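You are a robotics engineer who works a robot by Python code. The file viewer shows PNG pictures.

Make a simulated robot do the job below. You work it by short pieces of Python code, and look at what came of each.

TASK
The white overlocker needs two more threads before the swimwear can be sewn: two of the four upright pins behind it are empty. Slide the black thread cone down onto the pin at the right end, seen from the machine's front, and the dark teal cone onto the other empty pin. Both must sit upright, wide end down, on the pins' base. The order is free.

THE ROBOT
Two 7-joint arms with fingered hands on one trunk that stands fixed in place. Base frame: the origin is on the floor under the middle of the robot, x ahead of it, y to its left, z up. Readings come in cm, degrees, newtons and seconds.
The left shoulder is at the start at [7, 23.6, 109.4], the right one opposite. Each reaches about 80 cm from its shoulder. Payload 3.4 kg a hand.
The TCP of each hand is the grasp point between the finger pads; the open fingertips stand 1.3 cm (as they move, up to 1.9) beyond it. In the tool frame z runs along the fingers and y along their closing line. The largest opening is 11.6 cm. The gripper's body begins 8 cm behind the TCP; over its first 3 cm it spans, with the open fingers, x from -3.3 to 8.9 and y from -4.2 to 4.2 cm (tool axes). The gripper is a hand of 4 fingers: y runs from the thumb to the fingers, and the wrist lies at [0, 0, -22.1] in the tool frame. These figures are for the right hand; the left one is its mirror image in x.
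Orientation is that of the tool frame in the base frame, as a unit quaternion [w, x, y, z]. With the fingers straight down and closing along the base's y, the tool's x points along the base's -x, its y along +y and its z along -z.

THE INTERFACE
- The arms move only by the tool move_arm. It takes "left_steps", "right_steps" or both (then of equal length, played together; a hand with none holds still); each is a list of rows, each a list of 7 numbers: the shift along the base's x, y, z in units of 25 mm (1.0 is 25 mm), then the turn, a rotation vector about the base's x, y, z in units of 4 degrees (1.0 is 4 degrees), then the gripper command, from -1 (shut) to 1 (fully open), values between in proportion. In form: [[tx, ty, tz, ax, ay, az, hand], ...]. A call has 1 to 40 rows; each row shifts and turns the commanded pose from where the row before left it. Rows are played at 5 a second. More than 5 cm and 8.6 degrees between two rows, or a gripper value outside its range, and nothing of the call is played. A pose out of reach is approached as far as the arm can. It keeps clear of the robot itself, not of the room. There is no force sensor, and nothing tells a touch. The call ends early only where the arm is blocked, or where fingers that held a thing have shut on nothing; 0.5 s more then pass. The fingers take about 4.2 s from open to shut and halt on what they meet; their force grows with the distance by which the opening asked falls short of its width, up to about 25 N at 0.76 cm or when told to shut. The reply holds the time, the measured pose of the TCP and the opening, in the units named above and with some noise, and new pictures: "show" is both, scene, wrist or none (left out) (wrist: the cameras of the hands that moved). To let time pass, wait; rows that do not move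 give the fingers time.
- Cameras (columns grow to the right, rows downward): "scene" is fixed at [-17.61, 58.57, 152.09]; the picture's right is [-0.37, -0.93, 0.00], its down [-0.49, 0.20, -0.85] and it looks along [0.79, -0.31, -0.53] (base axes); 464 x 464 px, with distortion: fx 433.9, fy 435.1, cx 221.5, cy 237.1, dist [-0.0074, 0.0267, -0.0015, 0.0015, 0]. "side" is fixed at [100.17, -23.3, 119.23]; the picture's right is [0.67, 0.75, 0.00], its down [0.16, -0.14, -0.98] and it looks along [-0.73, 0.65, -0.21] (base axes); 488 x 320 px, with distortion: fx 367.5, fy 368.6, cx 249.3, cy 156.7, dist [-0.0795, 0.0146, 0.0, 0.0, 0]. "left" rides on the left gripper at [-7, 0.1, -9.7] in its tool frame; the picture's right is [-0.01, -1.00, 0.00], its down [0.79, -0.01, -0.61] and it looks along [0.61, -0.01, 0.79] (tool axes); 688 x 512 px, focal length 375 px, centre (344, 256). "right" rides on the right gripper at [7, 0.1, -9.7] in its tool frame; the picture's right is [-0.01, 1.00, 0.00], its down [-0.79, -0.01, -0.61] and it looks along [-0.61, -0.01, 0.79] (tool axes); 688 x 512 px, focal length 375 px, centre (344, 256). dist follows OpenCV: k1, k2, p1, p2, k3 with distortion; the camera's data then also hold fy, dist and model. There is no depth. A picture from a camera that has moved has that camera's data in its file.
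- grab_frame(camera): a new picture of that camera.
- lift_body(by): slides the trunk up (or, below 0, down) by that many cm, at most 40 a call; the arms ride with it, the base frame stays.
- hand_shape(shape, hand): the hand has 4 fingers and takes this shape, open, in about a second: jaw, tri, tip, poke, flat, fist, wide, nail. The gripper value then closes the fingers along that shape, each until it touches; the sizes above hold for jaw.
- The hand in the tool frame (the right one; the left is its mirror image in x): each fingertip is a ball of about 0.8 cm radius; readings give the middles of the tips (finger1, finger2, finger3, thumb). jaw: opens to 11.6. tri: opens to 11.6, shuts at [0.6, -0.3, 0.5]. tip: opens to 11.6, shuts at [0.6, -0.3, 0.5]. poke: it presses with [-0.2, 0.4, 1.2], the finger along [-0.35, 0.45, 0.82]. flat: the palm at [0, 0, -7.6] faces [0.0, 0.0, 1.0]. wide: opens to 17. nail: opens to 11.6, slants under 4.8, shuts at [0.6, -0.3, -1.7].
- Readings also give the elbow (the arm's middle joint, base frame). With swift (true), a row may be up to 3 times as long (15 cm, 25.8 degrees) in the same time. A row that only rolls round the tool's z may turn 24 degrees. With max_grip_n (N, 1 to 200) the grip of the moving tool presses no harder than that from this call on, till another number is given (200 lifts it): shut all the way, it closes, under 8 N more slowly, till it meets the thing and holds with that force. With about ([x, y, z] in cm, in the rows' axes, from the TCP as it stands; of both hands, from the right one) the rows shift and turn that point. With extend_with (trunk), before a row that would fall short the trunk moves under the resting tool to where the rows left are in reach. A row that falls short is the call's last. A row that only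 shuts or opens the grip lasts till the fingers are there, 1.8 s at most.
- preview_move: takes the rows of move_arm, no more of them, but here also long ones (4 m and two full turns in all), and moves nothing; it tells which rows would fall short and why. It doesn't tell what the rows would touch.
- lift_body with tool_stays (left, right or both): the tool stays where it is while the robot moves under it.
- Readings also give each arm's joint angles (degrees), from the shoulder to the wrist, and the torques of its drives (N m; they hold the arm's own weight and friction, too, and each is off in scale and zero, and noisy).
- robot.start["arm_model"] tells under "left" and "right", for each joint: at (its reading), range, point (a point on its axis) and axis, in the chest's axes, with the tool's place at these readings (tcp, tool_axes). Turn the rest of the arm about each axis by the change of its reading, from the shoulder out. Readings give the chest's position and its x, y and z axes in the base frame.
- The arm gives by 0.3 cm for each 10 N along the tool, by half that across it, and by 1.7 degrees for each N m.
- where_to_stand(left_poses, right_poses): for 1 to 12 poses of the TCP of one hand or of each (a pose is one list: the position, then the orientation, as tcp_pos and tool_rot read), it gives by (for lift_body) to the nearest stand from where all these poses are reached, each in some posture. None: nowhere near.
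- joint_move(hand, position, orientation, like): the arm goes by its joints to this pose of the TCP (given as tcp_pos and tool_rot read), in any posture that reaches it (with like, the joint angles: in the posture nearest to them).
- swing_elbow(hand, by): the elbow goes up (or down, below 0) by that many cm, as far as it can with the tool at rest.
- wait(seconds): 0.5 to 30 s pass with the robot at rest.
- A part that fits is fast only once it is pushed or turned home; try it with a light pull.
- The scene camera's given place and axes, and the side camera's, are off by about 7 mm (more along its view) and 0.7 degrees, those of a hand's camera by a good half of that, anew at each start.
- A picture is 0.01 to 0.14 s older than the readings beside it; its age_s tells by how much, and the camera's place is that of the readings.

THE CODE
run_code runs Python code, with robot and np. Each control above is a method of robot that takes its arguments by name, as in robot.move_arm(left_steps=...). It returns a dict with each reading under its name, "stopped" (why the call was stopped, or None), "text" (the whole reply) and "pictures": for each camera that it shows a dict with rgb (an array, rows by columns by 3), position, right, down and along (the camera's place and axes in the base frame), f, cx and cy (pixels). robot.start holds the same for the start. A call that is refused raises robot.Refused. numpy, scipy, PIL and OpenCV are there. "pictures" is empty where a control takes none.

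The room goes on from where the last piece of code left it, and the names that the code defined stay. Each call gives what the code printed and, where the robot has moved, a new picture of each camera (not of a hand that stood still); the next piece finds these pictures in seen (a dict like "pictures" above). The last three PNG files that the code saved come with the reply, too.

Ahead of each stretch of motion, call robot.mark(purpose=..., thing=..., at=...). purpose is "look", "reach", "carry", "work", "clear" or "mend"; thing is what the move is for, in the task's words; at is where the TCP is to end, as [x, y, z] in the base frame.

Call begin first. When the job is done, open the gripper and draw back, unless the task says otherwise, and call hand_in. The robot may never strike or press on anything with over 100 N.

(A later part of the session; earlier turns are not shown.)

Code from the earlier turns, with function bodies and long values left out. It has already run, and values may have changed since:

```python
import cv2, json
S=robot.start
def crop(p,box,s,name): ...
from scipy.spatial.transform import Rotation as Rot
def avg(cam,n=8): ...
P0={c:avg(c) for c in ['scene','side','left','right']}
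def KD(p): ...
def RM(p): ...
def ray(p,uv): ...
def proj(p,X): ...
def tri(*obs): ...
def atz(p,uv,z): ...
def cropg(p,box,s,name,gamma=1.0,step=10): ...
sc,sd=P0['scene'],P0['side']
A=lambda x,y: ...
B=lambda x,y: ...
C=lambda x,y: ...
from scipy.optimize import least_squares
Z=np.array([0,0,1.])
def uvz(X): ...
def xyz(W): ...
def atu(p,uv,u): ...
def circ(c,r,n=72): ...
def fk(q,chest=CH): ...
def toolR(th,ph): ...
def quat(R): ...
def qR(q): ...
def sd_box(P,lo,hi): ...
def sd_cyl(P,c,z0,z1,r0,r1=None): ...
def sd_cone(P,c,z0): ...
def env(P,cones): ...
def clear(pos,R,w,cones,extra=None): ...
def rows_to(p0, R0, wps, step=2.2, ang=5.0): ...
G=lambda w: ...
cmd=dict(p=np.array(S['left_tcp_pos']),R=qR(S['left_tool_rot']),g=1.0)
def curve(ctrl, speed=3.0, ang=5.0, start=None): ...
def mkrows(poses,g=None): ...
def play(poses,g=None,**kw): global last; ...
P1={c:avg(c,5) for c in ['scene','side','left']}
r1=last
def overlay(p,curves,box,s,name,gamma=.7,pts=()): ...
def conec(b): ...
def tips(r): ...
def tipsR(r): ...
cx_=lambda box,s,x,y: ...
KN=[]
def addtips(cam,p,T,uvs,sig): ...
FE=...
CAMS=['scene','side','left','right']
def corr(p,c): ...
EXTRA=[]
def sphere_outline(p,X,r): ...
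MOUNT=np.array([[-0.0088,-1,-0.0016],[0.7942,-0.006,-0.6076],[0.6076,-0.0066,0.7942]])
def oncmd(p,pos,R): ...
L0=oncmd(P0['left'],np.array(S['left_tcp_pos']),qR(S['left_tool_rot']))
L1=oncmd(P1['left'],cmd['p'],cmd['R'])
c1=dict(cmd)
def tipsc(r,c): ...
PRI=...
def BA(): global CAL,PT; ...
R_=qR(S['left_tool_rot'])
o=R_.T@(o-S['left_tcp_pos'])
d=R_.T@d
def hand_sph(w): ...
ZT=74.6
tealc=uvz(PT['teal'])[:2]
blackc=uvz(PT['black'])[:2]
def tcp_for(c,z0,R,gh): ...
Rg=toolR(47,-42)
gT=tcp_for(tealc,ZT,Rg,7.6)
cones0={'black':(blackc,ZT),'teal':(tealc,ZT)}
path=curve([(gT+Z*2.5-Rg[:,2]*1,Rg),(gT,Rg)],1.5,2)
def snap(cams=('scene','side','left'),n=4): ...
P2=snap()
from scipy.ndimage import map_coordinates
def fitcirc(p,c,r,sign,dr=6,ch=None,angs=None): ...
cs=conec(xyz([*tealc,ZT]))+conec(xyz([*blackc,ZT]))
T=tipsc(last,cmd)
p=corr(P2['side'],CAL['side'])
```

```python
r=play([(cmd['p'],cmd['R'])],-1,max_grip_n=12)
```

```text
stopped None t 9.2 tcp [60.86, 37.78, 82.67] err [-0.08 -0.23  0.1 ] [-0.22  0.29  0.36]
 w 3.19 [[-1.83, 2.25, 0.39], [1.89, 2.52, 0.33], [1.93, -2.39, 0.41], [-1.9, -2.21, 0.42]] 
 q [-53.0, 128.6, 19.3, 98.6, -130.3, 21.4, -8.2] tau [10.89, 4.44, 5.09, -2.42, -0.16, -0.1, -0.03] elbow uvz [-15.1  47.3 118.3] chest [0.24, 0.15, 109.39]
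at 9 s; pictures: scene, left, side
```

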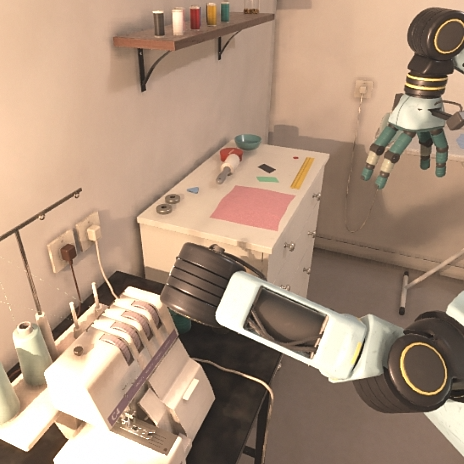

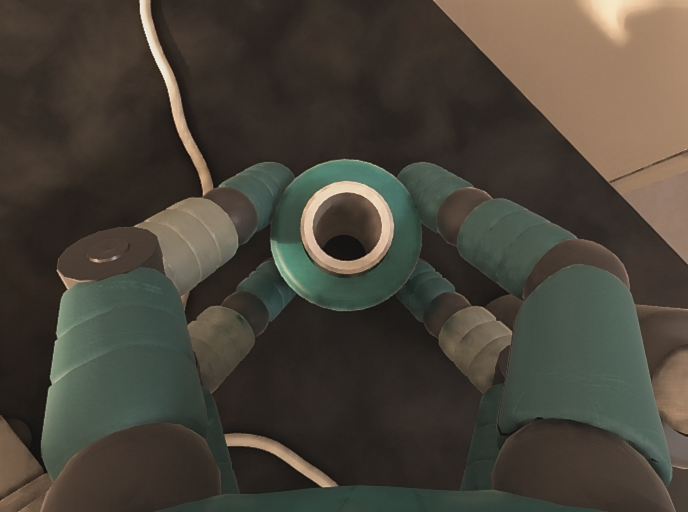

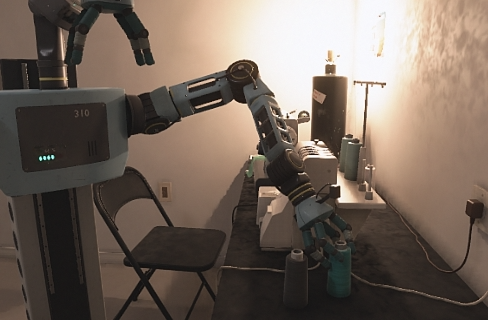

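```python
P3=snap(('side','left'))
print(fitcirc(P3['left'],(347,225),34,1),fitcirc(P3['left'],(346,234),75,-1))
pin2=uvz(PT['pin2'])[:2];pinR=uvz(PT['pinR'])[:2]
robot.mark(purpose='carry',thing='dark teal cone',at=[float(x) for x in tcp_for(pin2,89.4,toolR(47,15),7.6)])
r=play(curve([(cmd['p']+Z*14,cmd['R'])],2.0),-1)
P4=snap()
print(fitcirc(P4['left'],(347,227),34,1),fitcirc(P4['left'],(346,235),75,-1))
b=xyz([*tealc,ZT+14]);p=corr(P4['side'],CAL['side'])
overlay(p,conec(b)+conec(xyz([*blackc,ZT]))+[sphere_outline(p,t,.8) for t in tipsc(last,cmd)],(270,110,390,315),5,'b.png',.55)
```

```text
[346.72 226.17  34.38] [345.69 234.8   76.08]
stopped None t 11.5 tcp [60.84, 37.75, 96.64] err [-0.1  -0.26  0.07] [ 0.15 -0.07  0.38]
 w 3.19 [[-1.83, 2.25, 0.39], [1.89, 2.52, 0.33], [1.93, -2.39, 0.41], [-1.9, -2.21, 0.42]] 
 q [-28.0, 130.8, 13.1, 102.2, -90.6, 28.7, -42.4] tau [10.91, 6.26, 5.98, -3.57, -0.25, -0.36, -0.05] elbow uvz [-18.4  43.8 124.4] chest [0.26, 0.16, 109.42]
[346.16 230.08  34.49] [345.23 236.27  76.14]
at 11 s; pictures: scene, left, side, b.png
```

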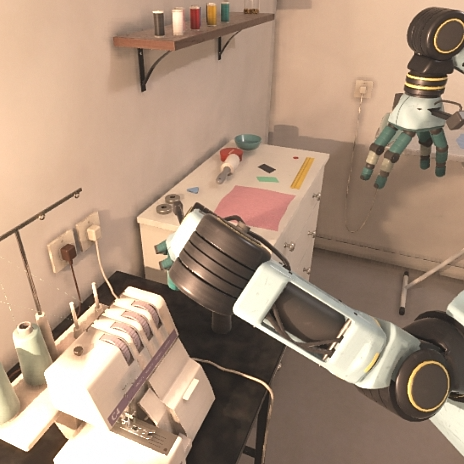

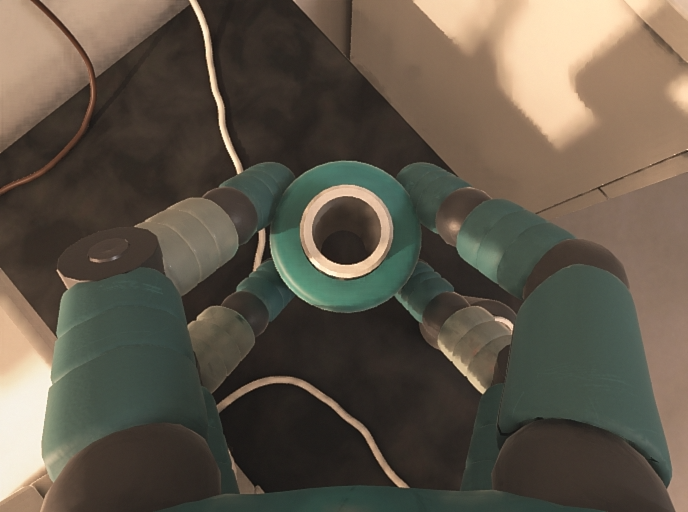

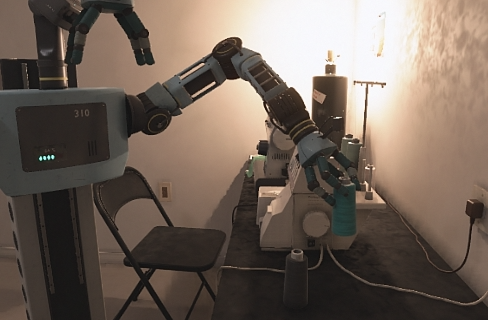

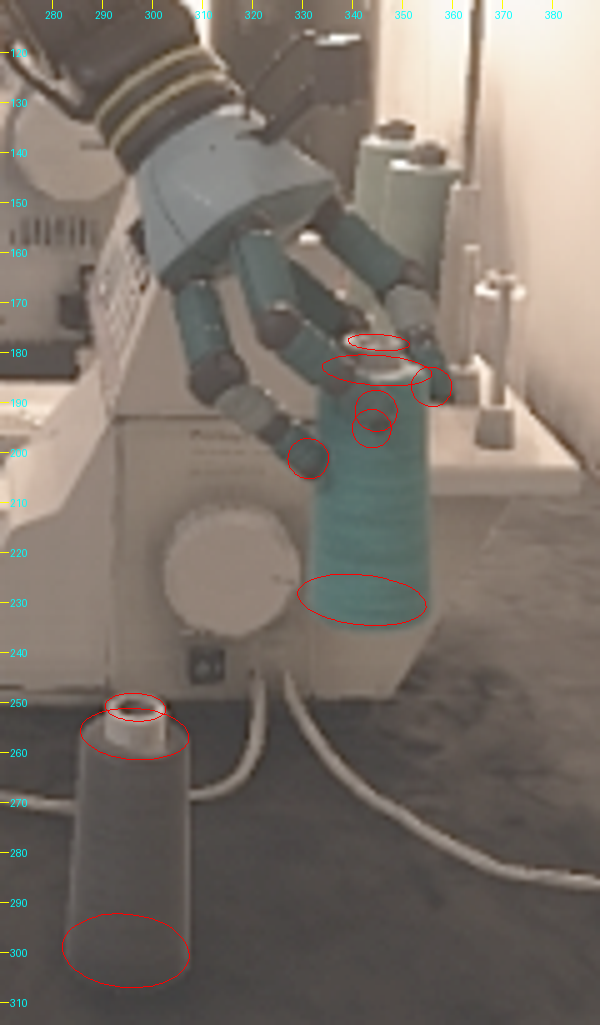

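```python
scc,sdc=corr(sc,CAL['scene']),corr(sd,CAL['side'])
print('mach',uvz(tri((scc,A(515,266)),(sdc,B(478,282)))[0]),'plate',uvz(tri((scc,(96,302)),(sdc,(385.5,202.5)))[0]),atu(sdc,B(487,295),-1.3),atu(sdc,B(400,279),-1.5))
ZP=89.35
def env(P,cones):
    d=dict(mach=np.minimum.reduce([sd_box(P,[-23.9,63.5,88],[-1.7,71.3,99.7])-.5,sd_box(P,[-23.9,60.4,74],[-1.2,71.7,94]),sd_box(P,[-26,52,74],[-1.2,71.7,85.5]),sd_box(P,[-2,63,78.8],[2,70.6,86])]),
      plate=sd_box(P,[-30,71,88],[2.1,83.7,ZP]),bar=sd_box(P,[-29,80.6,116.4],[1.5,81.9,118.4]),
      mast=np.minimum(sd_cyl(P,[-14.5,81.3],88,100.2,1.1),sd_cyl(P,[-14.5,81.3],88,118,.45)),
      old=sd_cyl(P,[-18.9,80.2],88,101.6,2.7),table=P[:,2]-ZT,cab=sd_box(P,[43.5,55,0],[120,101,86]),wall=97-P[:,1])
    for k,c in cones.items():
        d[k]=sd_cyl(P,c[0],88,98.1,.45) if k.startswith('pin') else sd_cone(P,*c)
    return d
p=corr(P4['left'],CAL['left']);o,d=ray(p,(108,249));o=cmd['R'].T@(o-cmd['p']);d=cmd['R'].T@d;print('knuckle',o+d*(-2.9-o[0])/d[0])
_hs=hand_sph
def hand_sph(w):
    H=_hs(w);H=H[H[:,4]!=5]
    al=np.array([.6076,0,.7942]);dn=np.array([.7942,0,-.6076]);c=np.array([-7.8,0,-10.8])
    E=[[*(c+al*a*.7+dn*b*.55+np.array([0,y,0])),.75,5] for a in(-1,1) for b in(-1,1) for y in(-.9,0,.9)]+[[-5,0,-10.8,.9,5]]
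    return np.r_[H,E]
def cone_in_hand(topuv,shuv,botedge):
    # change from the picture before the grasp (P2), where the cone stood upright
    p=corr(P2['left'],CAL['left']);c=P2['c']
    def at(uv,z): return c['R'].T@(atz(p,uv,z)-c['p'])
    top=at(topuv,85.5); t0=atz(p,(347.12,220.31),85.5); b0=proj(p,[t0[0],t0[1],74.5])[0]
    bot=at(b0+np.array(botedge),74.5); a=(top-bot)/np.linalg.norm(top-bot); return bot,a
def botfit(P,c): return fitcirc(P['left'],c,23,1,7,angs=np.arange(225,316,3))
def botfit2(p,c,rr=23.3,angs=np.arange(225,316,3)):
    g=cv2.GaussianBlur(p['rgb'].astype(float).mean(2),(0,0),.8);rs=np.arange(rr-6,rr+6,.25);pts=[]
    for a in np.radians(angs):
        v=map_coordinates(g,[c[1]+rs*np.sin(a),c[0]+rs*np.cos(a)],order=3);i=np.gradient(v).argmax();pts.append([c[0]+rs[i]*np.cos(a),c[1]+rs[i]*np.sin(a)])
    pts=np.array(pts);return least_squares(lambda x:np.linalg.norm(pts-x,axis=1)-rr,c,loss='cauchy',f_scale=.5).x.round(2)
b2,b3,b4=botfit2(P2['left'],(343,261)),botfit2(P3['left'],(343,258)),botfit2(P4['left'],(343,255));print(b2,b3,b4)
bot,ax=cone_in_hand((346.16,230.08),None,b4-b2);print(bot,ax,np.degrees(np.arctan2(-ax[2],-ax[0])))
def cone_sph(pos,R,bot,ax):
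    e1=np.cross(ax,[0,1,0]);e1/=np.linalg.norm(e1);e2=np.cross(ax,e1)
    return np.array([[*(pos+R@(bot+ax*h+r*(np.cos(t)*e1+np.sin(t)*e2))),.1,8] for h,r in[(0.1,2.5),(0.1,1.9),(0.1,1.35),(3,2.4),(6,2.25),(9.5,2.1),(10.9,1.1)] for t in np.linspace(0,6.283,24)])
def pose_for(b_uvz,R): return xyz(b_uvz)-R@bot,R
Rs=toolR(44,15)
path=curve([pose_for([15,71.5,100.5],toolR(45,-25)),pose_for([3,76.3,101],toolR(44,8)),pose_for([-7,76.0,100.2],Rs)],2.6,5)
pins={'pinR':(pinR,),'pin2':(pin2,)}
print(len(path),[clear(p,R,3.4,pins,cone_sph(p,R,bot,ax))[0] for p,R in path])
print(robot.preview_move(left_steps=mkrows(path))['text'])
```

```text
mach [ -1.32228968  71.2410082  100.16      ] plate [ 2.00111219 83.51638193 89.4       ] [-1.3 71.8 99.6] [ -1.5  67.5 100.3]
knuckle [-2.9         4.5484931  -4.06754211]
[342.21 261.37] [343.18 257.75] [342.97 253.31]
[4.96029434 0.03552357 6.40287215] [-0.6360177   0.00555489 -0.77165448] 50.503765293218976
16 [(9.7, 'mach', 'palm'), (9.7, 'mach', 'prox'), (9.7, 'mach', 'prox'), (10.0, 'mach', 'prox'), (10.5, 'mach', 'prox'), (10.8, 'bar', 'prox'), (9.8, 'bar', 'prox'), (8.6, 'mach', 'cone'), (7.0, 'mach', 'cone'), (5.3, 'mach', 'cone'), (3.5, 'mach', 'cone'), (2.1, 'mach', 'cone'), (1.7, 'mach', 'cone'), (1.7, 'mach', 'cone'), (1.7, 'mach', 'cone'), (1.6, 'mach', 'cone')]
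every row is in reach
left fingertips at the last pose, as now bent (base frame): [[46.9, 59.9, 109.4], [45.4, 57.7, 106.6], [49.7, 55.3, 106.6], [50.8, 57.7, 109.4]]
at 11 s; pictures: scene, side
```

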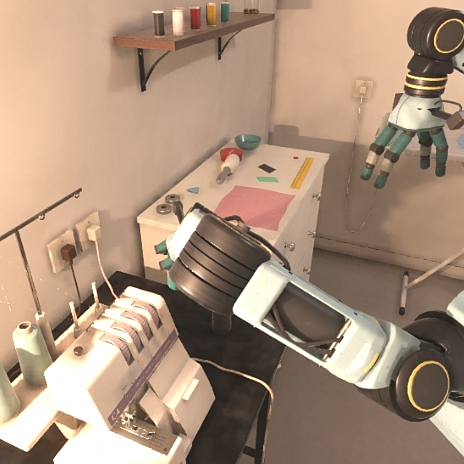

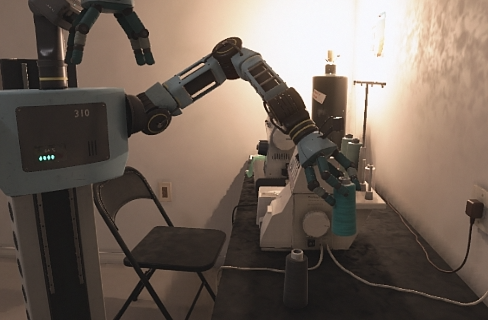

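```python
path=curve([pose_for([15,71.5,100.2],toolR(46,-27)),pose_for([3,75.8,100.3],toolR(45,0)),pose_for([-4.6,75.8,100.0],toolR(45,8))],2.6,5)
print(min(clear(p,R,3.4,pins,cone_sph(p,R,bot,ax))[0] for p,R in path))
r=play(path,-1)
P5=snap()
```

```text
(1.4, 'mach', 'cone')
stopped None t 14.8 tcp [49.66, 55.83, 107.97] err [-0.1  -0.19 -0.06] [ 0.14 -0.1  -0.15]
 w 3.19 [[-1.83, 2.25, 0.39], [1.89, 2.52, 0.33], [1.93, -2.39, 0.41], [-1.9, -2.21, 0.42]] 
 q [0.8, 127.6, -1.4, 101.9, -96.8, 64.6, -15.3] tau [6.71, 9.08, 5.72, -3.61, -0.77, -0.09, -0.03] elbow uvz [-24.9  38.7 126.1] chest [0.22, 0.2, 109.39]
at 15 s; pictures: scene, left, side
```

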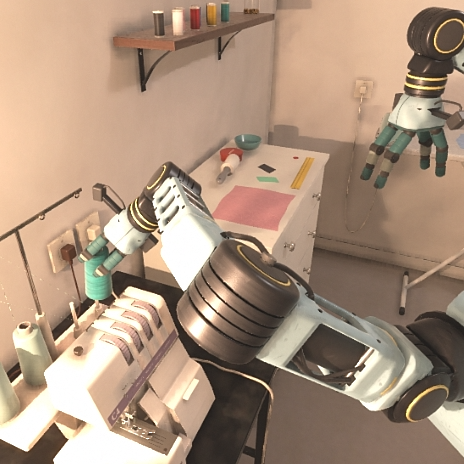

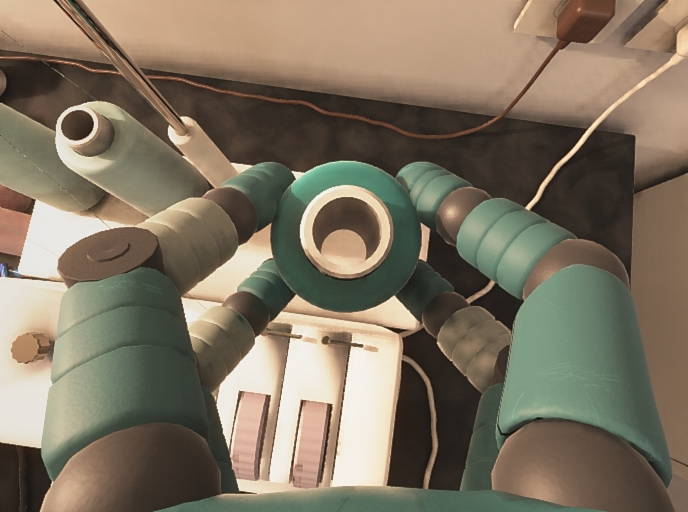

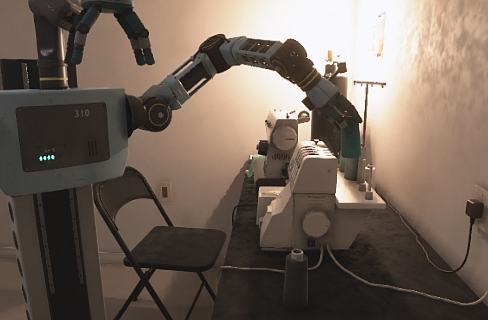

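```python
print(fitcirc(P5['left'],(346,230),34.5,1),fitcirc(P5['left'],(343,253),23,-1,5,angs=np.arange(200,340,3)))
p=corr(P5['left'],CAL['left'])
overlay(p,[circ(PT['knob'],.8),circ(PT['sleeve'],.8),circ(PT['pin2'],.42),circ(PT['pinR'],.42)],(0,80,440,380),3,'a.png',1.0)
def held(P,bot,ax):
    c=P['c'];e1=np.cross(ax,[0,1,0]);e1/=np.linalg.norm(e1);e2=np.cross(ax,e1);t=np.linspace(0,6.283,50)
    return [(bot+ax*h+r*(np.outer(np.cos(t),e1)+np.outer(np.sin(t),e2)))@c['R'].T+c['p'] for h,r in[(0,2.55),(9.6,2.15),(11,1.17)]]
p=corr(P5['scene'],CAL['scene']);overlay(p,held(P5,bot,ax)+[sphere_outline(p,t,.8) for t in tipsc(last,cmd)],(10,220,140,340),8,'b.png',1.1)
p=corr(P5['side'],CAL['side']);overlay(p,held(P5,bot,ax)+[sphere_outline(p,t,.8) for t in tipsc(last,cmd)],(300,55,400,205),7,'c.png',.6)
```

```text
[346.49 230.92  34.56] [343.19 251.47  22.67]
at 15 s; pictures: a.png, b.png, c.png
```

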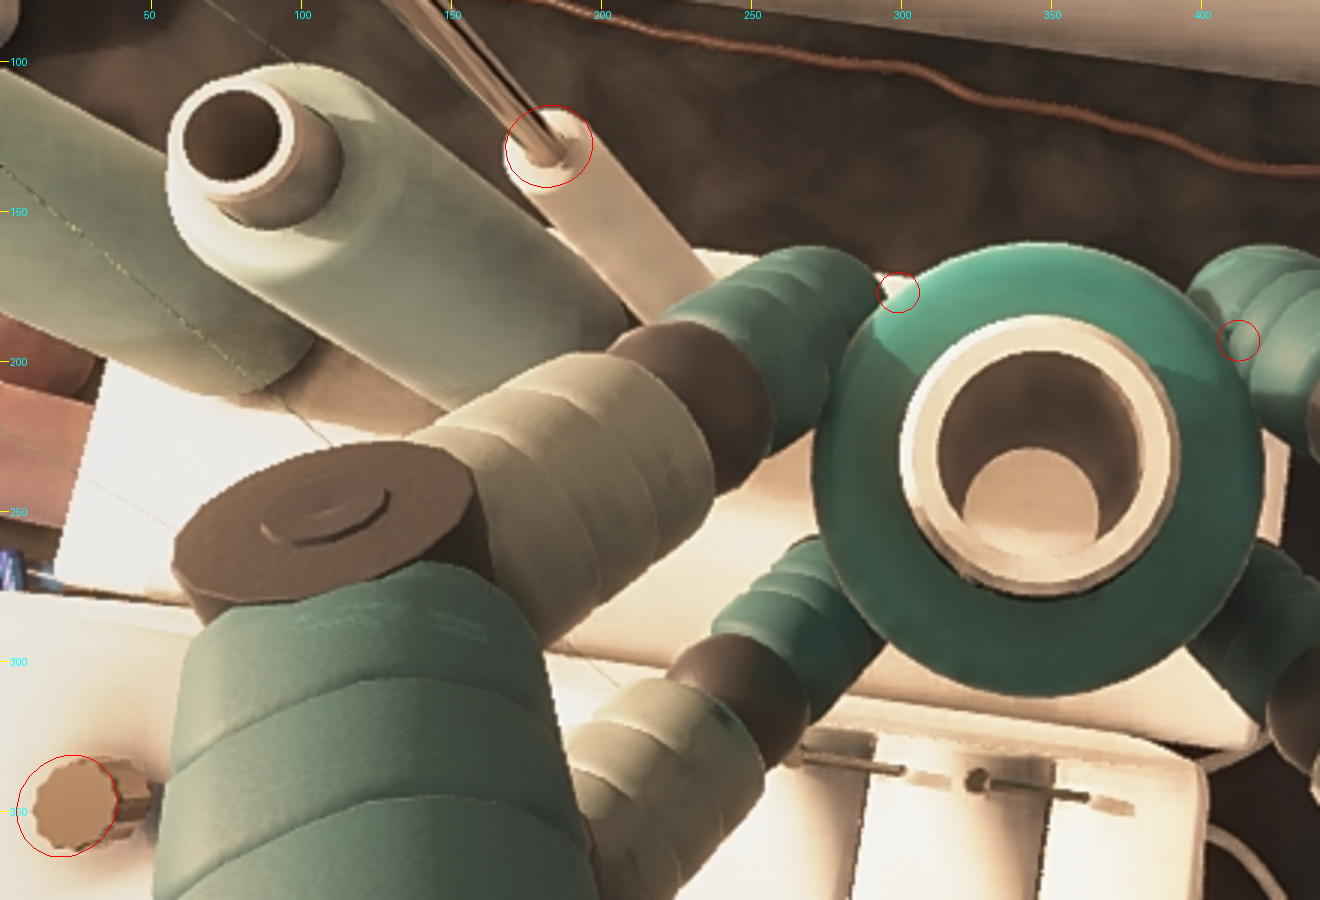

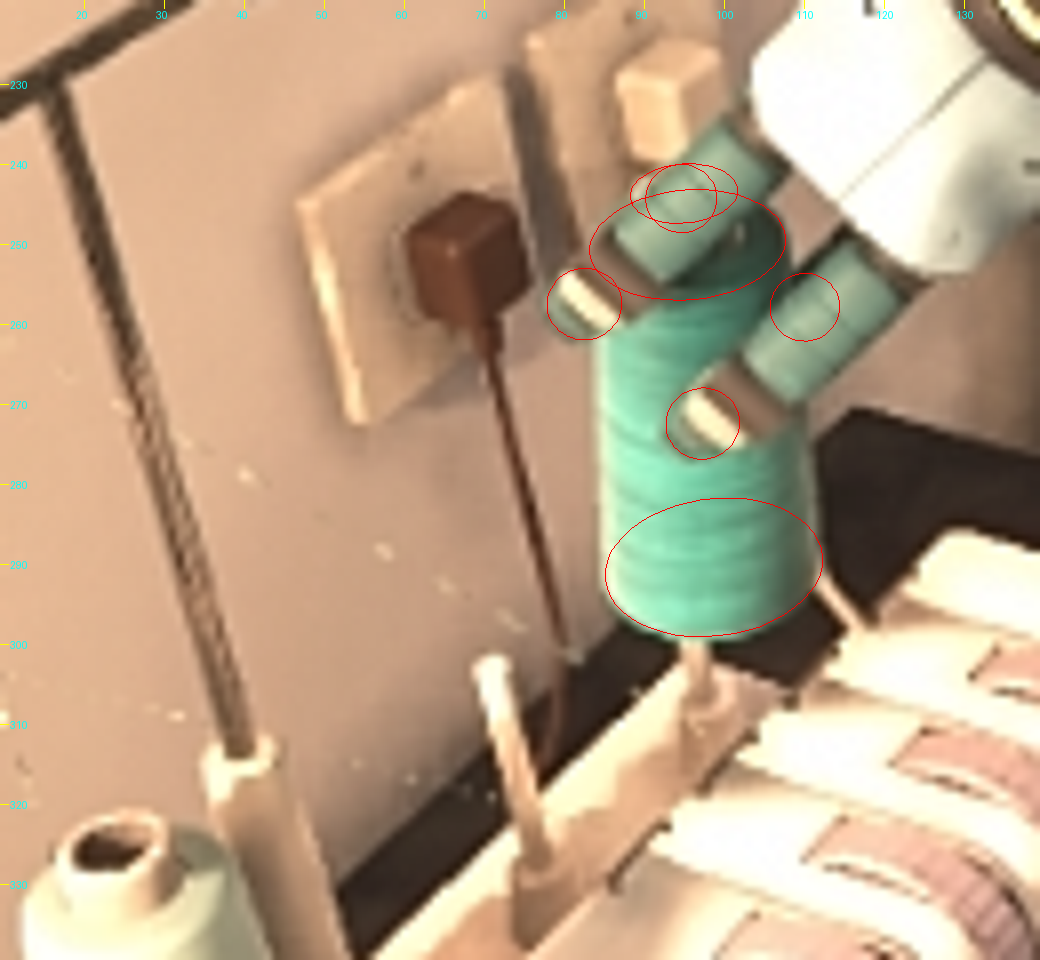

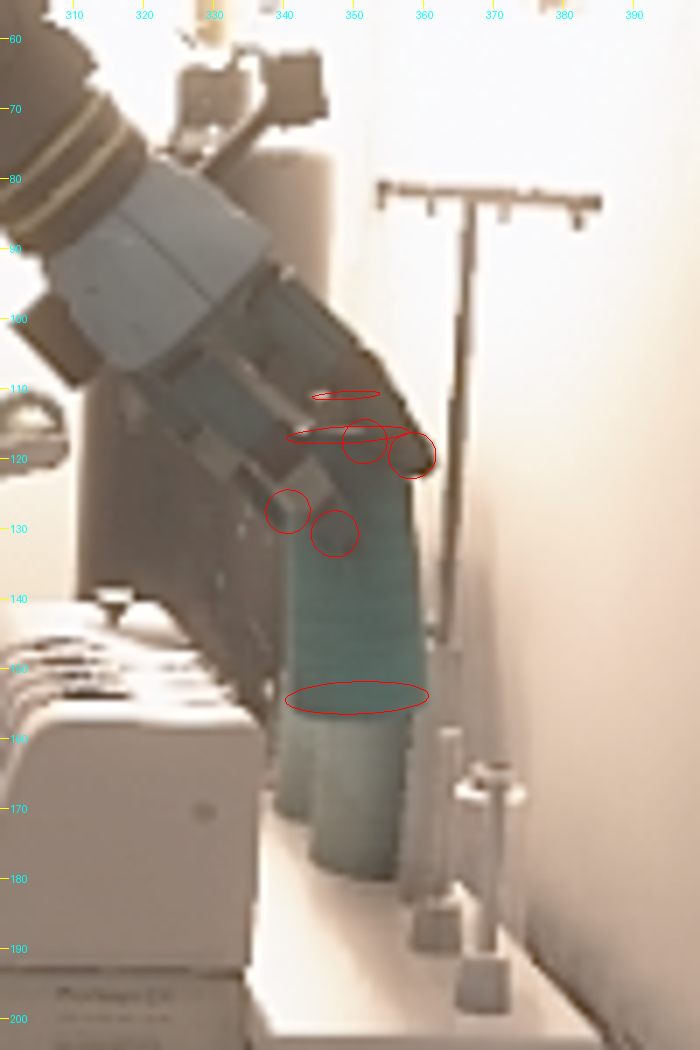

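```python
FE['knob'].append(('left',P5['left'],(25,347.8),2)); FE['sleeve'].append(('left',P5['left'],(182,130),2))
FE['teal'].append(('left',P2['left'],(347.1,220.3),3))
FE['old']=[('left',P5['left'],(76.8,124),2),('scene',sc,(23.3,325.6),.5),('side',sd,(355.3,138.7),.8)]
addtips('scene',P5['scene'],tipsc(P5['r'],P5['c']),[cx_((10,220),8,583,304),cx_((10,220),8,702,423)],.6)
addtips('side',P5['side'],tipsc(P5['r'],P5['c']),[cx_((300,55),7,411,455)],.6)
BA()
pin2=uvz(PT['pin2'])[:2];pinR=uvz(PT['pinR'])[:2]
bot,ax=cone_in_hand((346.49,230.92),None,np.array([343.19,252.1])-b2);print(bot,ax,np.degrees(np.arctan2(-ax[2],-ax[0])))
_hs2=hand_sph
def hand_sph(w): return np.r_[_hs2(w),[[3.6,y,z,.8,2] for y in(-1,1) for z in(-10.5,-12.8)]]
for ph in(0,8,15,22):
  for th,z,w in[(46,99,3.3),(47,97,3.3),(48.5,95,3.3),(50,93,3.3),(50.8,89.35,3.3),(50.8,89.35,5.5)]:
    p,R=pose_for([*pin2,z],toolR(th,ph));print(ph,th,z,clear(p,R,w,{'pinR':(pinR,)})[:3])
```

```text
scene 0 [ 3.6 -0. ]
scene 1 [ 3.1 -0.5]
side 3 [-3.8  0.2]
rms 0.36 1.7
scene [ 0.15  0.26 -2.53 -0.34  0.    0.24]
side [ 0.27 -0.23 -0.41  0.17 -0.29  0.08]
left [-0.09 -0.07 -0.05  0.04  0.06 -0.09]
right [ 0.15  0.07 -0.16  0.06 -0.15 -0.04]
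black [57.43 28.39 85.61] [20.54 60.69 85.61]
teal [61.27 38.04 85.61] [16.42 70.22 85.61]
pinR [55.93 57.47 98.  ] [-1.09 80.18 98.  ]
pin2 [51.03 62.35 98.01] [-8.   80.17 98.01]
knob [ 34.91  62.26 101.08] [-19.34  68.71 101.08]
sleeve [ 47.2   67.76 100.05] [-14.54  81.29 100.05]
barR [ 58.41  56.44 117.9 ] [  1.39  81.21 117.9 ]
barM [ 47.23  67.68 117.9 ] [-14.46  81.26 117.9 ]
bossR [55.92 57.47 91.48] [-1.09 80.18 91.48]
boss2 [51.03 62.35 91.29] [-8.   80.17 91.29]
old [ 43.17  70.22 101.62] [-19.12  80.18 101.62]
[4.90930692 0.01372686 6.45041869] [-0.62999013  0.00589703 -0.77658075] 50.94979767895677
0 46 99 [(2.2, 'bar', 'cam'), (2.3, 'mast', 'dist'), (6.3, 'old', 'dist')]
0 47 97 [(1.5, 'bar', 'cam'), (2.2, 'mast', 'dist'), (5.4, 'old', 'dist')]
0 48.5 95 [(1.1, 'bar', 'cam'), (2.0, 'mast', 'dist'), (4.7, 'old', 'dist')]
0 50 93 [(1.1, 'bar', 'cam'), (1.8, 'mast', 'dist'), (3.7, 'pinR', 'dist')]
0 50.8 89.35 [(1.1, 'mast', 'dist'), (1.6, 'mach', 'palm'), (2.7, 'pinR', 'dist')]
0 50.8 89.35 [(0.6, 'mast', 'dist'), (1.6, 'mach', 'palm'), (2.0, 'pinR', 'dist')]
8 46 99 [(2.0, 'bar', 'cam'), (2.6, 'mast', 'dist'), (6.6, 'old', 'dist')]
8 47 97 [(1.4, 'bar', 'cam'), (2.5, 'mast', 'dist'), (5.8, 'old', 'dist')]
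8 48.5 95 [(1.0, 'bar', 'cam'), (2.3, 'mast', 'dist'), (4.4, 'pinR', 'dist')]
8 50 93 [(1.0, 'bar', 'cam'), (2.2, 'mast', 'dist'), (3.4, 'pinR', 'dist')]
8 50.8 89.35 [(1.5, 'mach', 'prox'), (1.5, 'mast', 'dist'), (2.5, 'pinR', 'dist')]
8 50.8 89.35 [(0.8, 'mast', 'dist'), (1.5, 'mach', 'prox'), (1.9, 'pinR', 'dist')]
15 46 99 [(1.9, 'bar', 'cam'), (2.8, 'mast', 'dist'), (6.9, 'old', 'dist')]
15 47 97 [(1.2, 'bar', 'cam'), (2.7, 'mast', 'dist'), (5.7, 'mach', 'dist')]
15 48.5 95 [(0.8, 'bar', 'cam'), (2.6, 'mast', 'dist'), (4.2, 'pinR', 'dist')]
15 50 93 [(0.9, 'bar', 'cam'), (2.4, 'mast', 'dist'), (3.1, 'pinR', 'dist')]
15 50.8 89.35 [(1.3, 'mach', 'prox'), (1.7, 'mast', 'dist'), (1.9, 'pinR', 'dist')]
15 50.8 89.35 [(0.9, 'mast', 'dist'), (1.3, 'mach', 'prox'), (1.4, 'pinR', 'dist')]
22 46 99 [(1.7, 'bar', 'cam'), (2.9, 'mast', 'dist'), (7.0, 'mach', 'dist')]
22 47 97 [(1.1, 'bar', 'cam'), (2.8, 'mast', 'dist'), (5.6, 'mach', 'dist')]
22 48.5 95 [(0.6, 'bar', 'cam'), (2.7, 'mast', 'dist'), (4.1, 'pinR', 'dist')]
22 50 93 [(0.8, 'bar', 'cam'), (2.4, 'mast', 'dist'), (2.9, 'pinR', 'dist')]
22 50.8 89.35 [(1.1, 'mach', 'prox'), (1.3, 'pinR', 'dist'), (1.8, 'mast', 'dist')]
22 50.8 89.35 [(0.7, 'pinR', 'dist'), (1.0, 'mach', 'prox'), (1.0, 'mast', 'dist')]
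at 15 s; pictures: none, as the robot has not moved
```

```python
path=curve([pose_for([pin2[0]+.8,pin2[1]-1,99.6],toolR(46,8)),pose_for([*pin2,98.9],toolR(46,8))],1.4,3)
r=play(path,-1)
P6=snap()
def show(P,pin,bot,ax,sb=(320,55,400,210),cb=(10,170,150,345)):
    p=corr(P['left'],CAL['left']);overlay(p,[circ(PT[pin],.42)],(285,170,405,290),6,'a.png',1.0)
    p=corr(P['scene'],CAL['scene']);overlay(p,held(P,bot,ax)[:1]+[circ(PT[pin],.42)],cb,5,'b.png',1.1)
    p=corr(P['side'],CAL['side']);overlay(p,held(P,bot,ax)[:1]+[circ(PT[pin],.42)],sb,6,'c.png',.6)
show(P6,'pin2',bot,ax)
```

```text
stopped None t 16.8 tcp [50.34, 61.33, 107.0] err [-0.13 -0.25  0.05] [ 0.06 -0.09 -0.05]
 w 3.12 [[-1.83, 2.25, 0.39], [1.88, 2.37, 0.33], [1.93, -2.39, 0.41], [-1.9, -2.21, 0.42]] 
 q [-2.2, 123.6, -2.6, 91.7, -96.0, 61.0, -24.6] tau [7.97, 10.33, 5.94, -3.28, -0.7, -0.26, 0.04] elbow uvz [-25.3  40.2 124.3] chest [0.22, 0.21, 109.39]
at 17 s; pictures: scene, left, side, a.png, b.png, c.png
```

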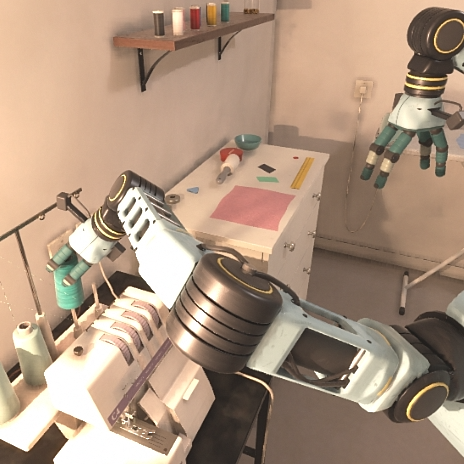

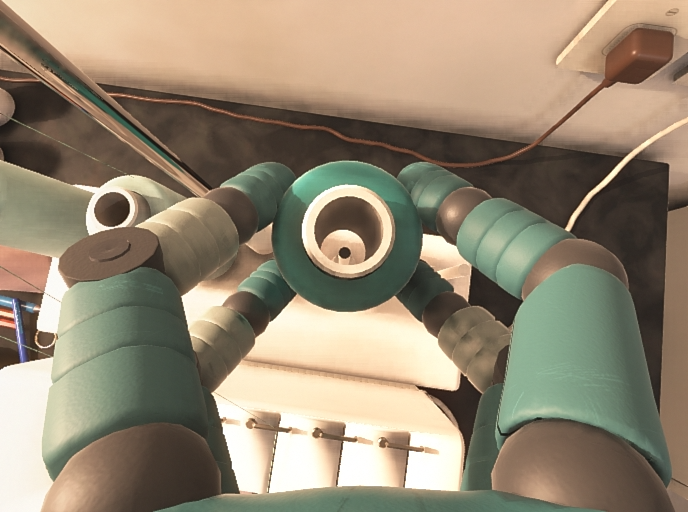

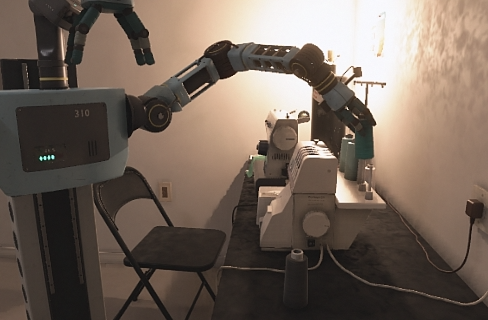

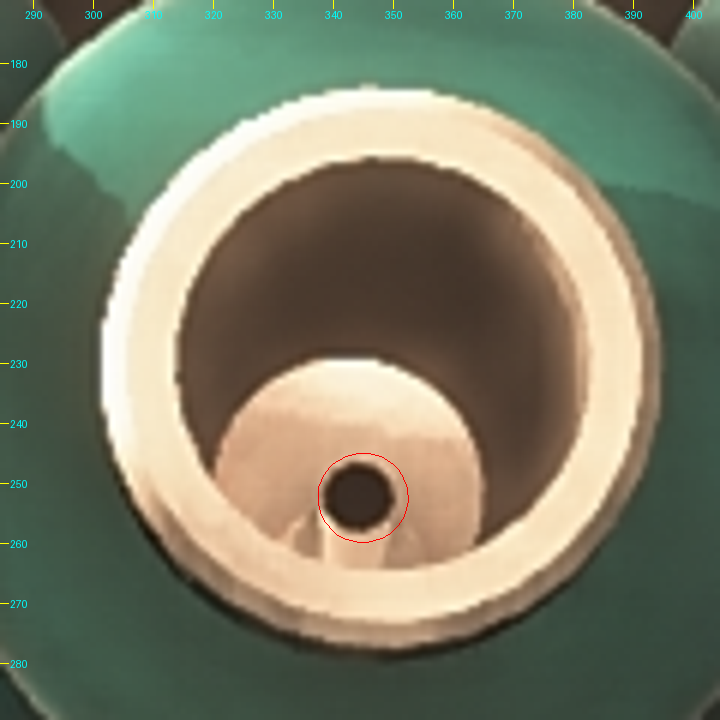

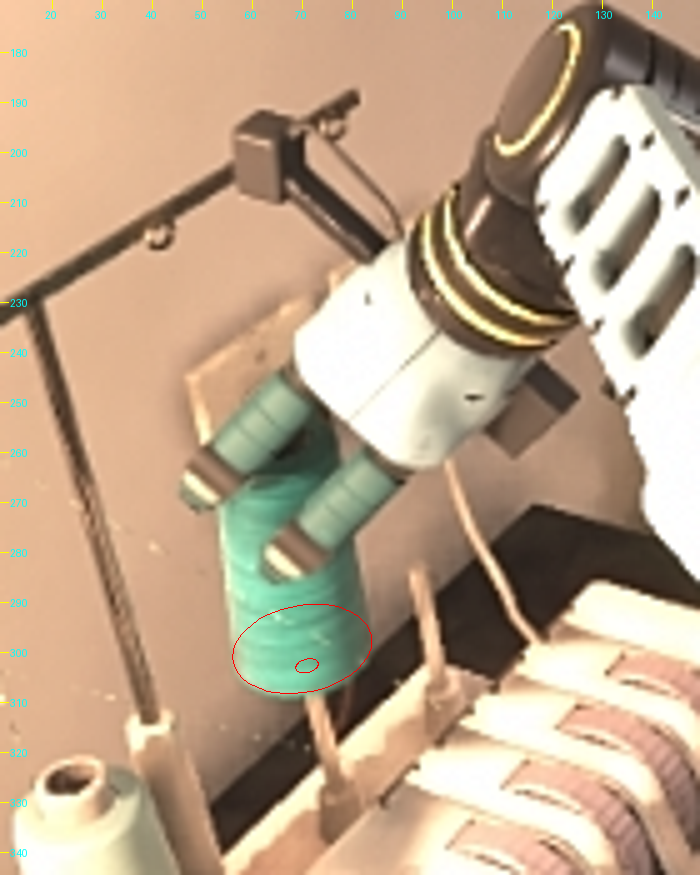

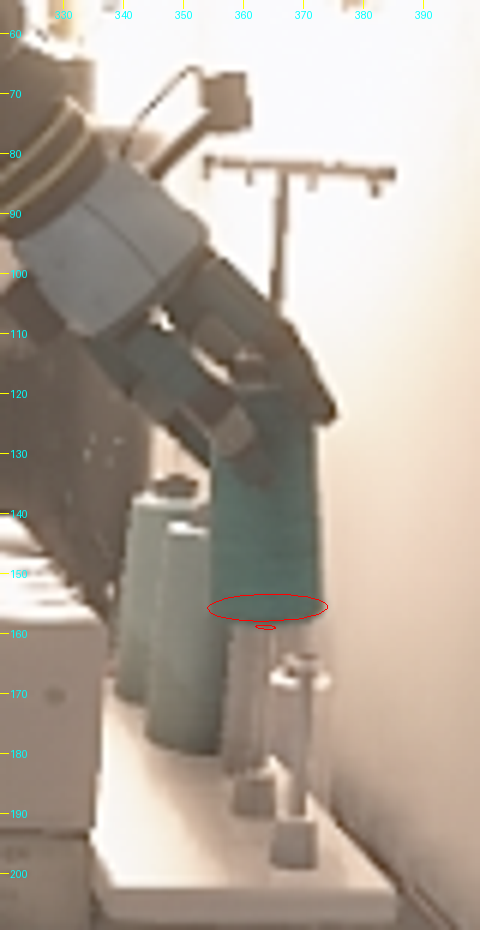

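```python
tp=fitcirc(P6['left'],(348,230),34.5,1);bt=fitcirc(P6['left'],(343,252),23,-1,4,angs=np.arange(190,360,3));pp=fitcirc(P6['left'],(344,252),6,1,3);print(tp,bt,pp)
print('old cone bottom edge if on plate',proj(sdc,circ(xyz([-19.12,80.18,ZP]),2.7))[:,1].max(),' boss bottom',proj(sdc,circ(xyz([*pinR,ZP]),.97))[:,1].max(),proj(sdc,circ(xyz([*pin2,ZP]),.97))[:,1].max())
bot,ax=cone_in_hand(tp[:2],None,bt[:2]+[0,.6]-b2)
def upright(R,ax,frac=1.):
    a=R@ax;rv=np.cross(a,Z);return Rot.from_rotvec(rv/np.linalg.norm(rv)*np.arcsin(np.linalg.norm(rv))*frac).as_matrix()@R
R6=cmd['R'];tgt=pin2+[-.04,0]
zs=[98.4,97.5,96.4,95.3,94.2,93.2,92.3,91.5,90.8,90.2,89.8,89.6];fr=[0,.03,.12,.3,.55,.8,.97,1,1,1,1,1]
path=[pose_for([*tgt,z],upright(R6,ax,f)) for z,f in zip(zs,fr)]
print([clear(p,R,3.3,{'pinR':(pinR,)})[0] for p,R in path])
r=play(path,-1)
P7=snap();show(P7,'pin2',bot,ax,(300,80,400,210),(10,220,150,370))
```

```text
[348.31 230.24  34.46] [342.42 251.78  22.6 ] [344.28 252.39   5.84]
old cone bottom edge if on plate 181.5231089979109  boss bottom 199.99321259670137 191.44502360016398
[(1.8, 'bar', 'cam'), (1.7, 'bar', 'cam'), (1.5, 'bar', 'cam'), (1.3, 'bar', 'cam'), (0.9, 'bar', 'cam'), (0.9, 'bar', 'cam'), (1.4, 'bar', 'cam'), (1.8, 'mast', 'dist'), (1.6, 'mast', 'dist'), (1.5, 'mast', 'dist'), (1.4, 'mast', 'dist'), (1.4, 'mast', 'dist')]
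stopped None t 19.9 tcp [50.77, 61.8, 98.04] err [-0.11 -0.34  0.34] [ 0.03 -0.18  0.15]
 w 3.12 [[-1.83, 2.25, 0.39], [1.88, 2.37, 0.33], [1.93, -2.39, 0.41], [-1.9, -2.21, 0.42]] 
 q [-11.8, 118.9, -2.9, 90.7, -98.6, 54.9, -21.0] tau [4.71, 7.56, 4.45, -1.56, 0.4, -0.13, -0.06] elbow uvz [-24.6  42.7 121.5] chest [0.16, 0.08, 109.44]
at 20 s; pictures: scene, left, side, a.png, b.png, c.png
```

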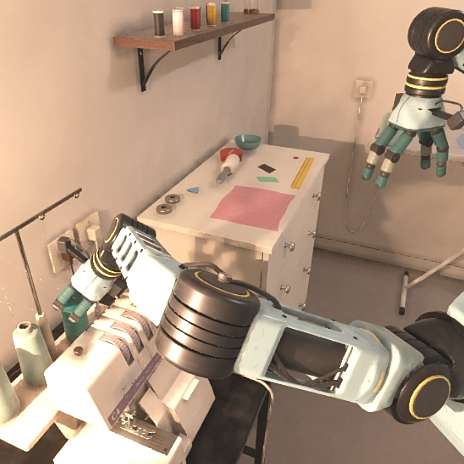

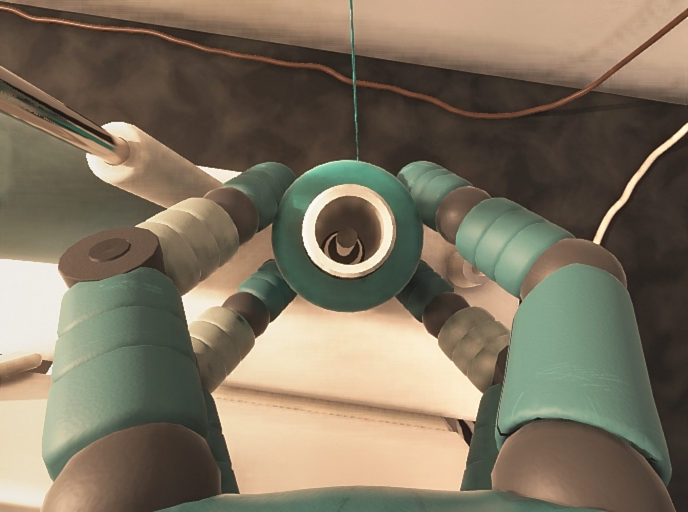

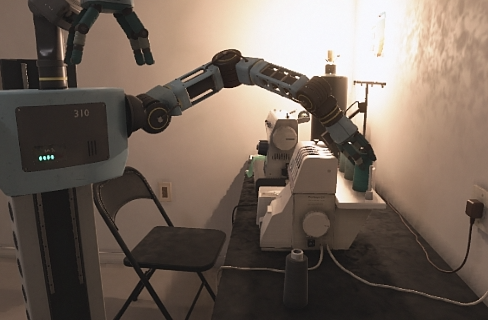

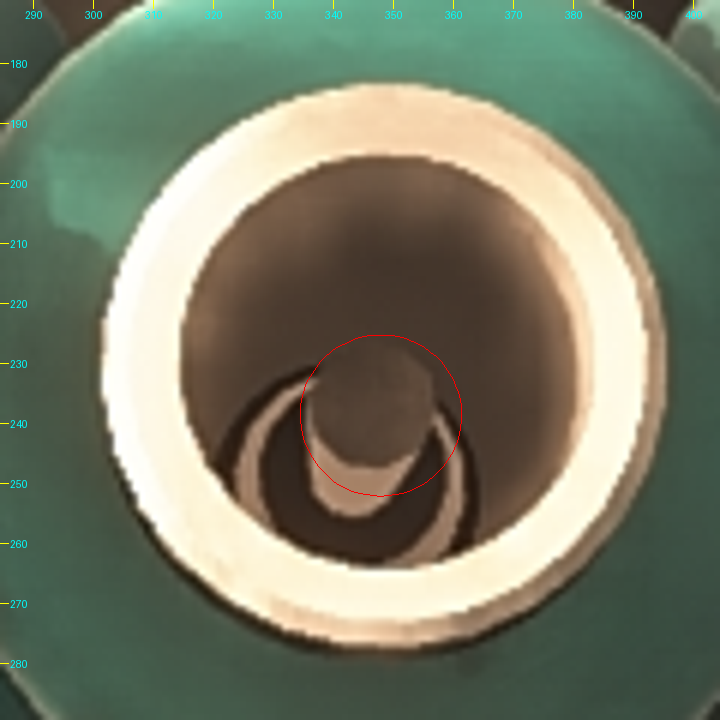

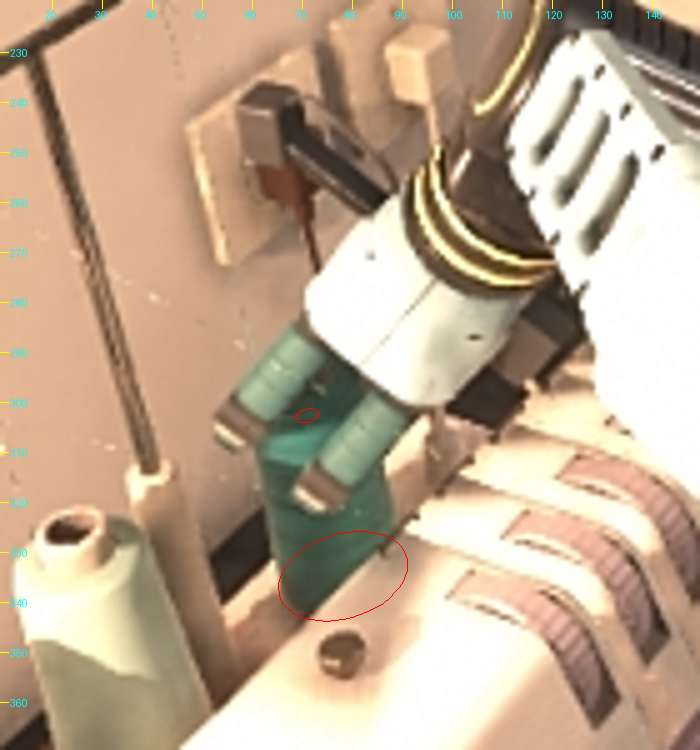

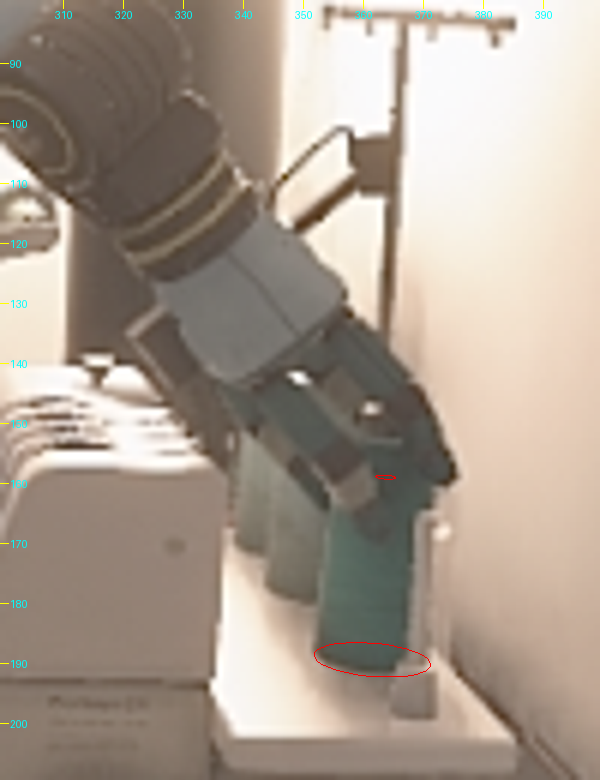

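```python
ZP=89.6
for th in(15,20,25,30,35,40,45):
    gh=8.7-1.9*np.cos(np.radians(th));row=[]
    for ph in(40,45,50,55,60,65):
        R=toolR(th,ph)
        c=min([clear(tcp_for(pinR,ZP,R,gh),R,5.6,{'teal':(pin2,ZP)})[0]]+[clear(tcp_for(pinR,z,R,gh),R,4,{'teal':(pin2,ZP)})[0] for z in(93,95,97,99.2)])
        wr=tcp_for(pinR,ZP,R,gh)-R[:,2]*22.1
        row.append('%d:%4.1f %s/%s %.0f'%(ph,c[0],c[1][:4],c[2][:4],np.linalg.norm(wr-[7,23.6,109.4])))
    print(th,' | '.join(row))
```

```text
15 40: 0.1 mach/prox 49 | 45: 0.3 mach/prox 51 | 50: 0.7 mach/prox 53 | 55: 1.1 mach/prox 55 | 60: 1.5 mach/prox 56 | 65: 1.9 mach/prox 58
20 40: 0.1 mach/prox 49 | 45: 0.3 mach/prox 51 | 50: 0.7 mach/prox 53 | 55: 1.2 mach/prox 54 | 60: 1.5 mach/prox 56 | 65: 1.9 mach/prox 58
25 40: 0.1 mach/prox 49 | 45: 0.3 mach/prox 51 | 50: 0.7 mach/prox 53 | 55: 1.2 mach/prox 54 | 60: 1.6 mach/prox 56 | 65: 1.9 mach/prox 58
30 40: 0.2 mach/prox 49 | 45: 0.3 mach/prox 51 | 50: 0.7 mach/prox 53 | 55: 1.2 mach/prox 54 | 60: 1.7 mach/prox 56 | 65: 1.9 mach/prox 58
35 40: 0.2 mach/prox 50 | 45: 0.3 mach/prox 51 | 50: 0.7 mach/prox 53 | 55: 1.1 mach/prox 54 | 60: 1.4 bar/cam 56 | 65: 1.2 bar/cam 58
40 40: 0.3 mach/prox 50 | 45: 0.4 mach/prox 52 | 50: 0.7 mach/prox 53 | 55: 0.7 bar/cam 55 | 60: 0.4 bar/cam 56 | 65: 0.2 bar/cam 58
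45 40: 0.4 mach/prox 51 | 45: 0.3 bar/cam 52 | 50: 0.2 bar/cam 54 | 55:-0.0 bar/cam 55 | 60:-0.2 bar/cam 56 | 65:-0.4 bar/cam 58
at 20 s; pictures: none, as the robot has not moved
```

```python
R7=cmd['R'];out=cmd['p']-R7[:,2]*10+Z*.8
robot.mark(purpose='clear',thing='dark teal cone',at=[float(x) for x in out])
path=curve([(out,R7)],2.2)
print([clear(p,R,5.3,{'pinR':(pinR,),'teal':(pin2,ZP)})[:2] for p,R in path])
r=play([(cmd['p'],R7)]+path,G(5.3))
P8=snap()
overlay(corr(P8['side'],CAL['side']),conec(xyz([*pin2,ZP])),(320,115,400,210),9,'c.png',.6)
overlay(corr(P8['scene'],CAL['scene']),conec(xyz([*pin2,ZP])),(10,220,150,370),5,'b.png',1)
```

```text
[[(0.7, 'teal', 'dist'), (1.0, 'mast', 'dist')], [(0.7, 'teal', 'dist'), (1.4, 'mast', 'dist')], [(1.9, 'mach', 'dist'), (1.9, 'teal', 'dist')], [(2.1, 'mach', 'dist'), (3.4, 'teal', 'dist')], [(2.5, 'mach', 'dist'), (5.0, 'bar', 'cam')], [(3.2, 'mach', 'dist'), (5.7, 'mast', 'dist')], [(3.7, 'mach', 'dist'), (6.1, 'mast', 'dist')]]
stopped None t 22.8 tcp [47.01, 56.86, 106.43] err [-0.05 -0.24  0.18] [-0.16 -0.27  0.08]
 w 5.37 [[-1.91, 3.41, 0.41], [1.9, 3.48, 0.45], [1.91, -3.5, 0.36], [-1.86, -3.48, 0.38]] 
 q [7.4, 124.6, -7.1, 102.0, -92.2, 66.4, -21.5] tau [6.39, 9.46, 5.94, -3.19, -0.44, -0.1, -0.04] elbow uvz [-27.2  38.4 124.7] chest [0.21, 0.19, 109.26]
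at 23 s; pictures: scene, left, side, c.png, b.png
```

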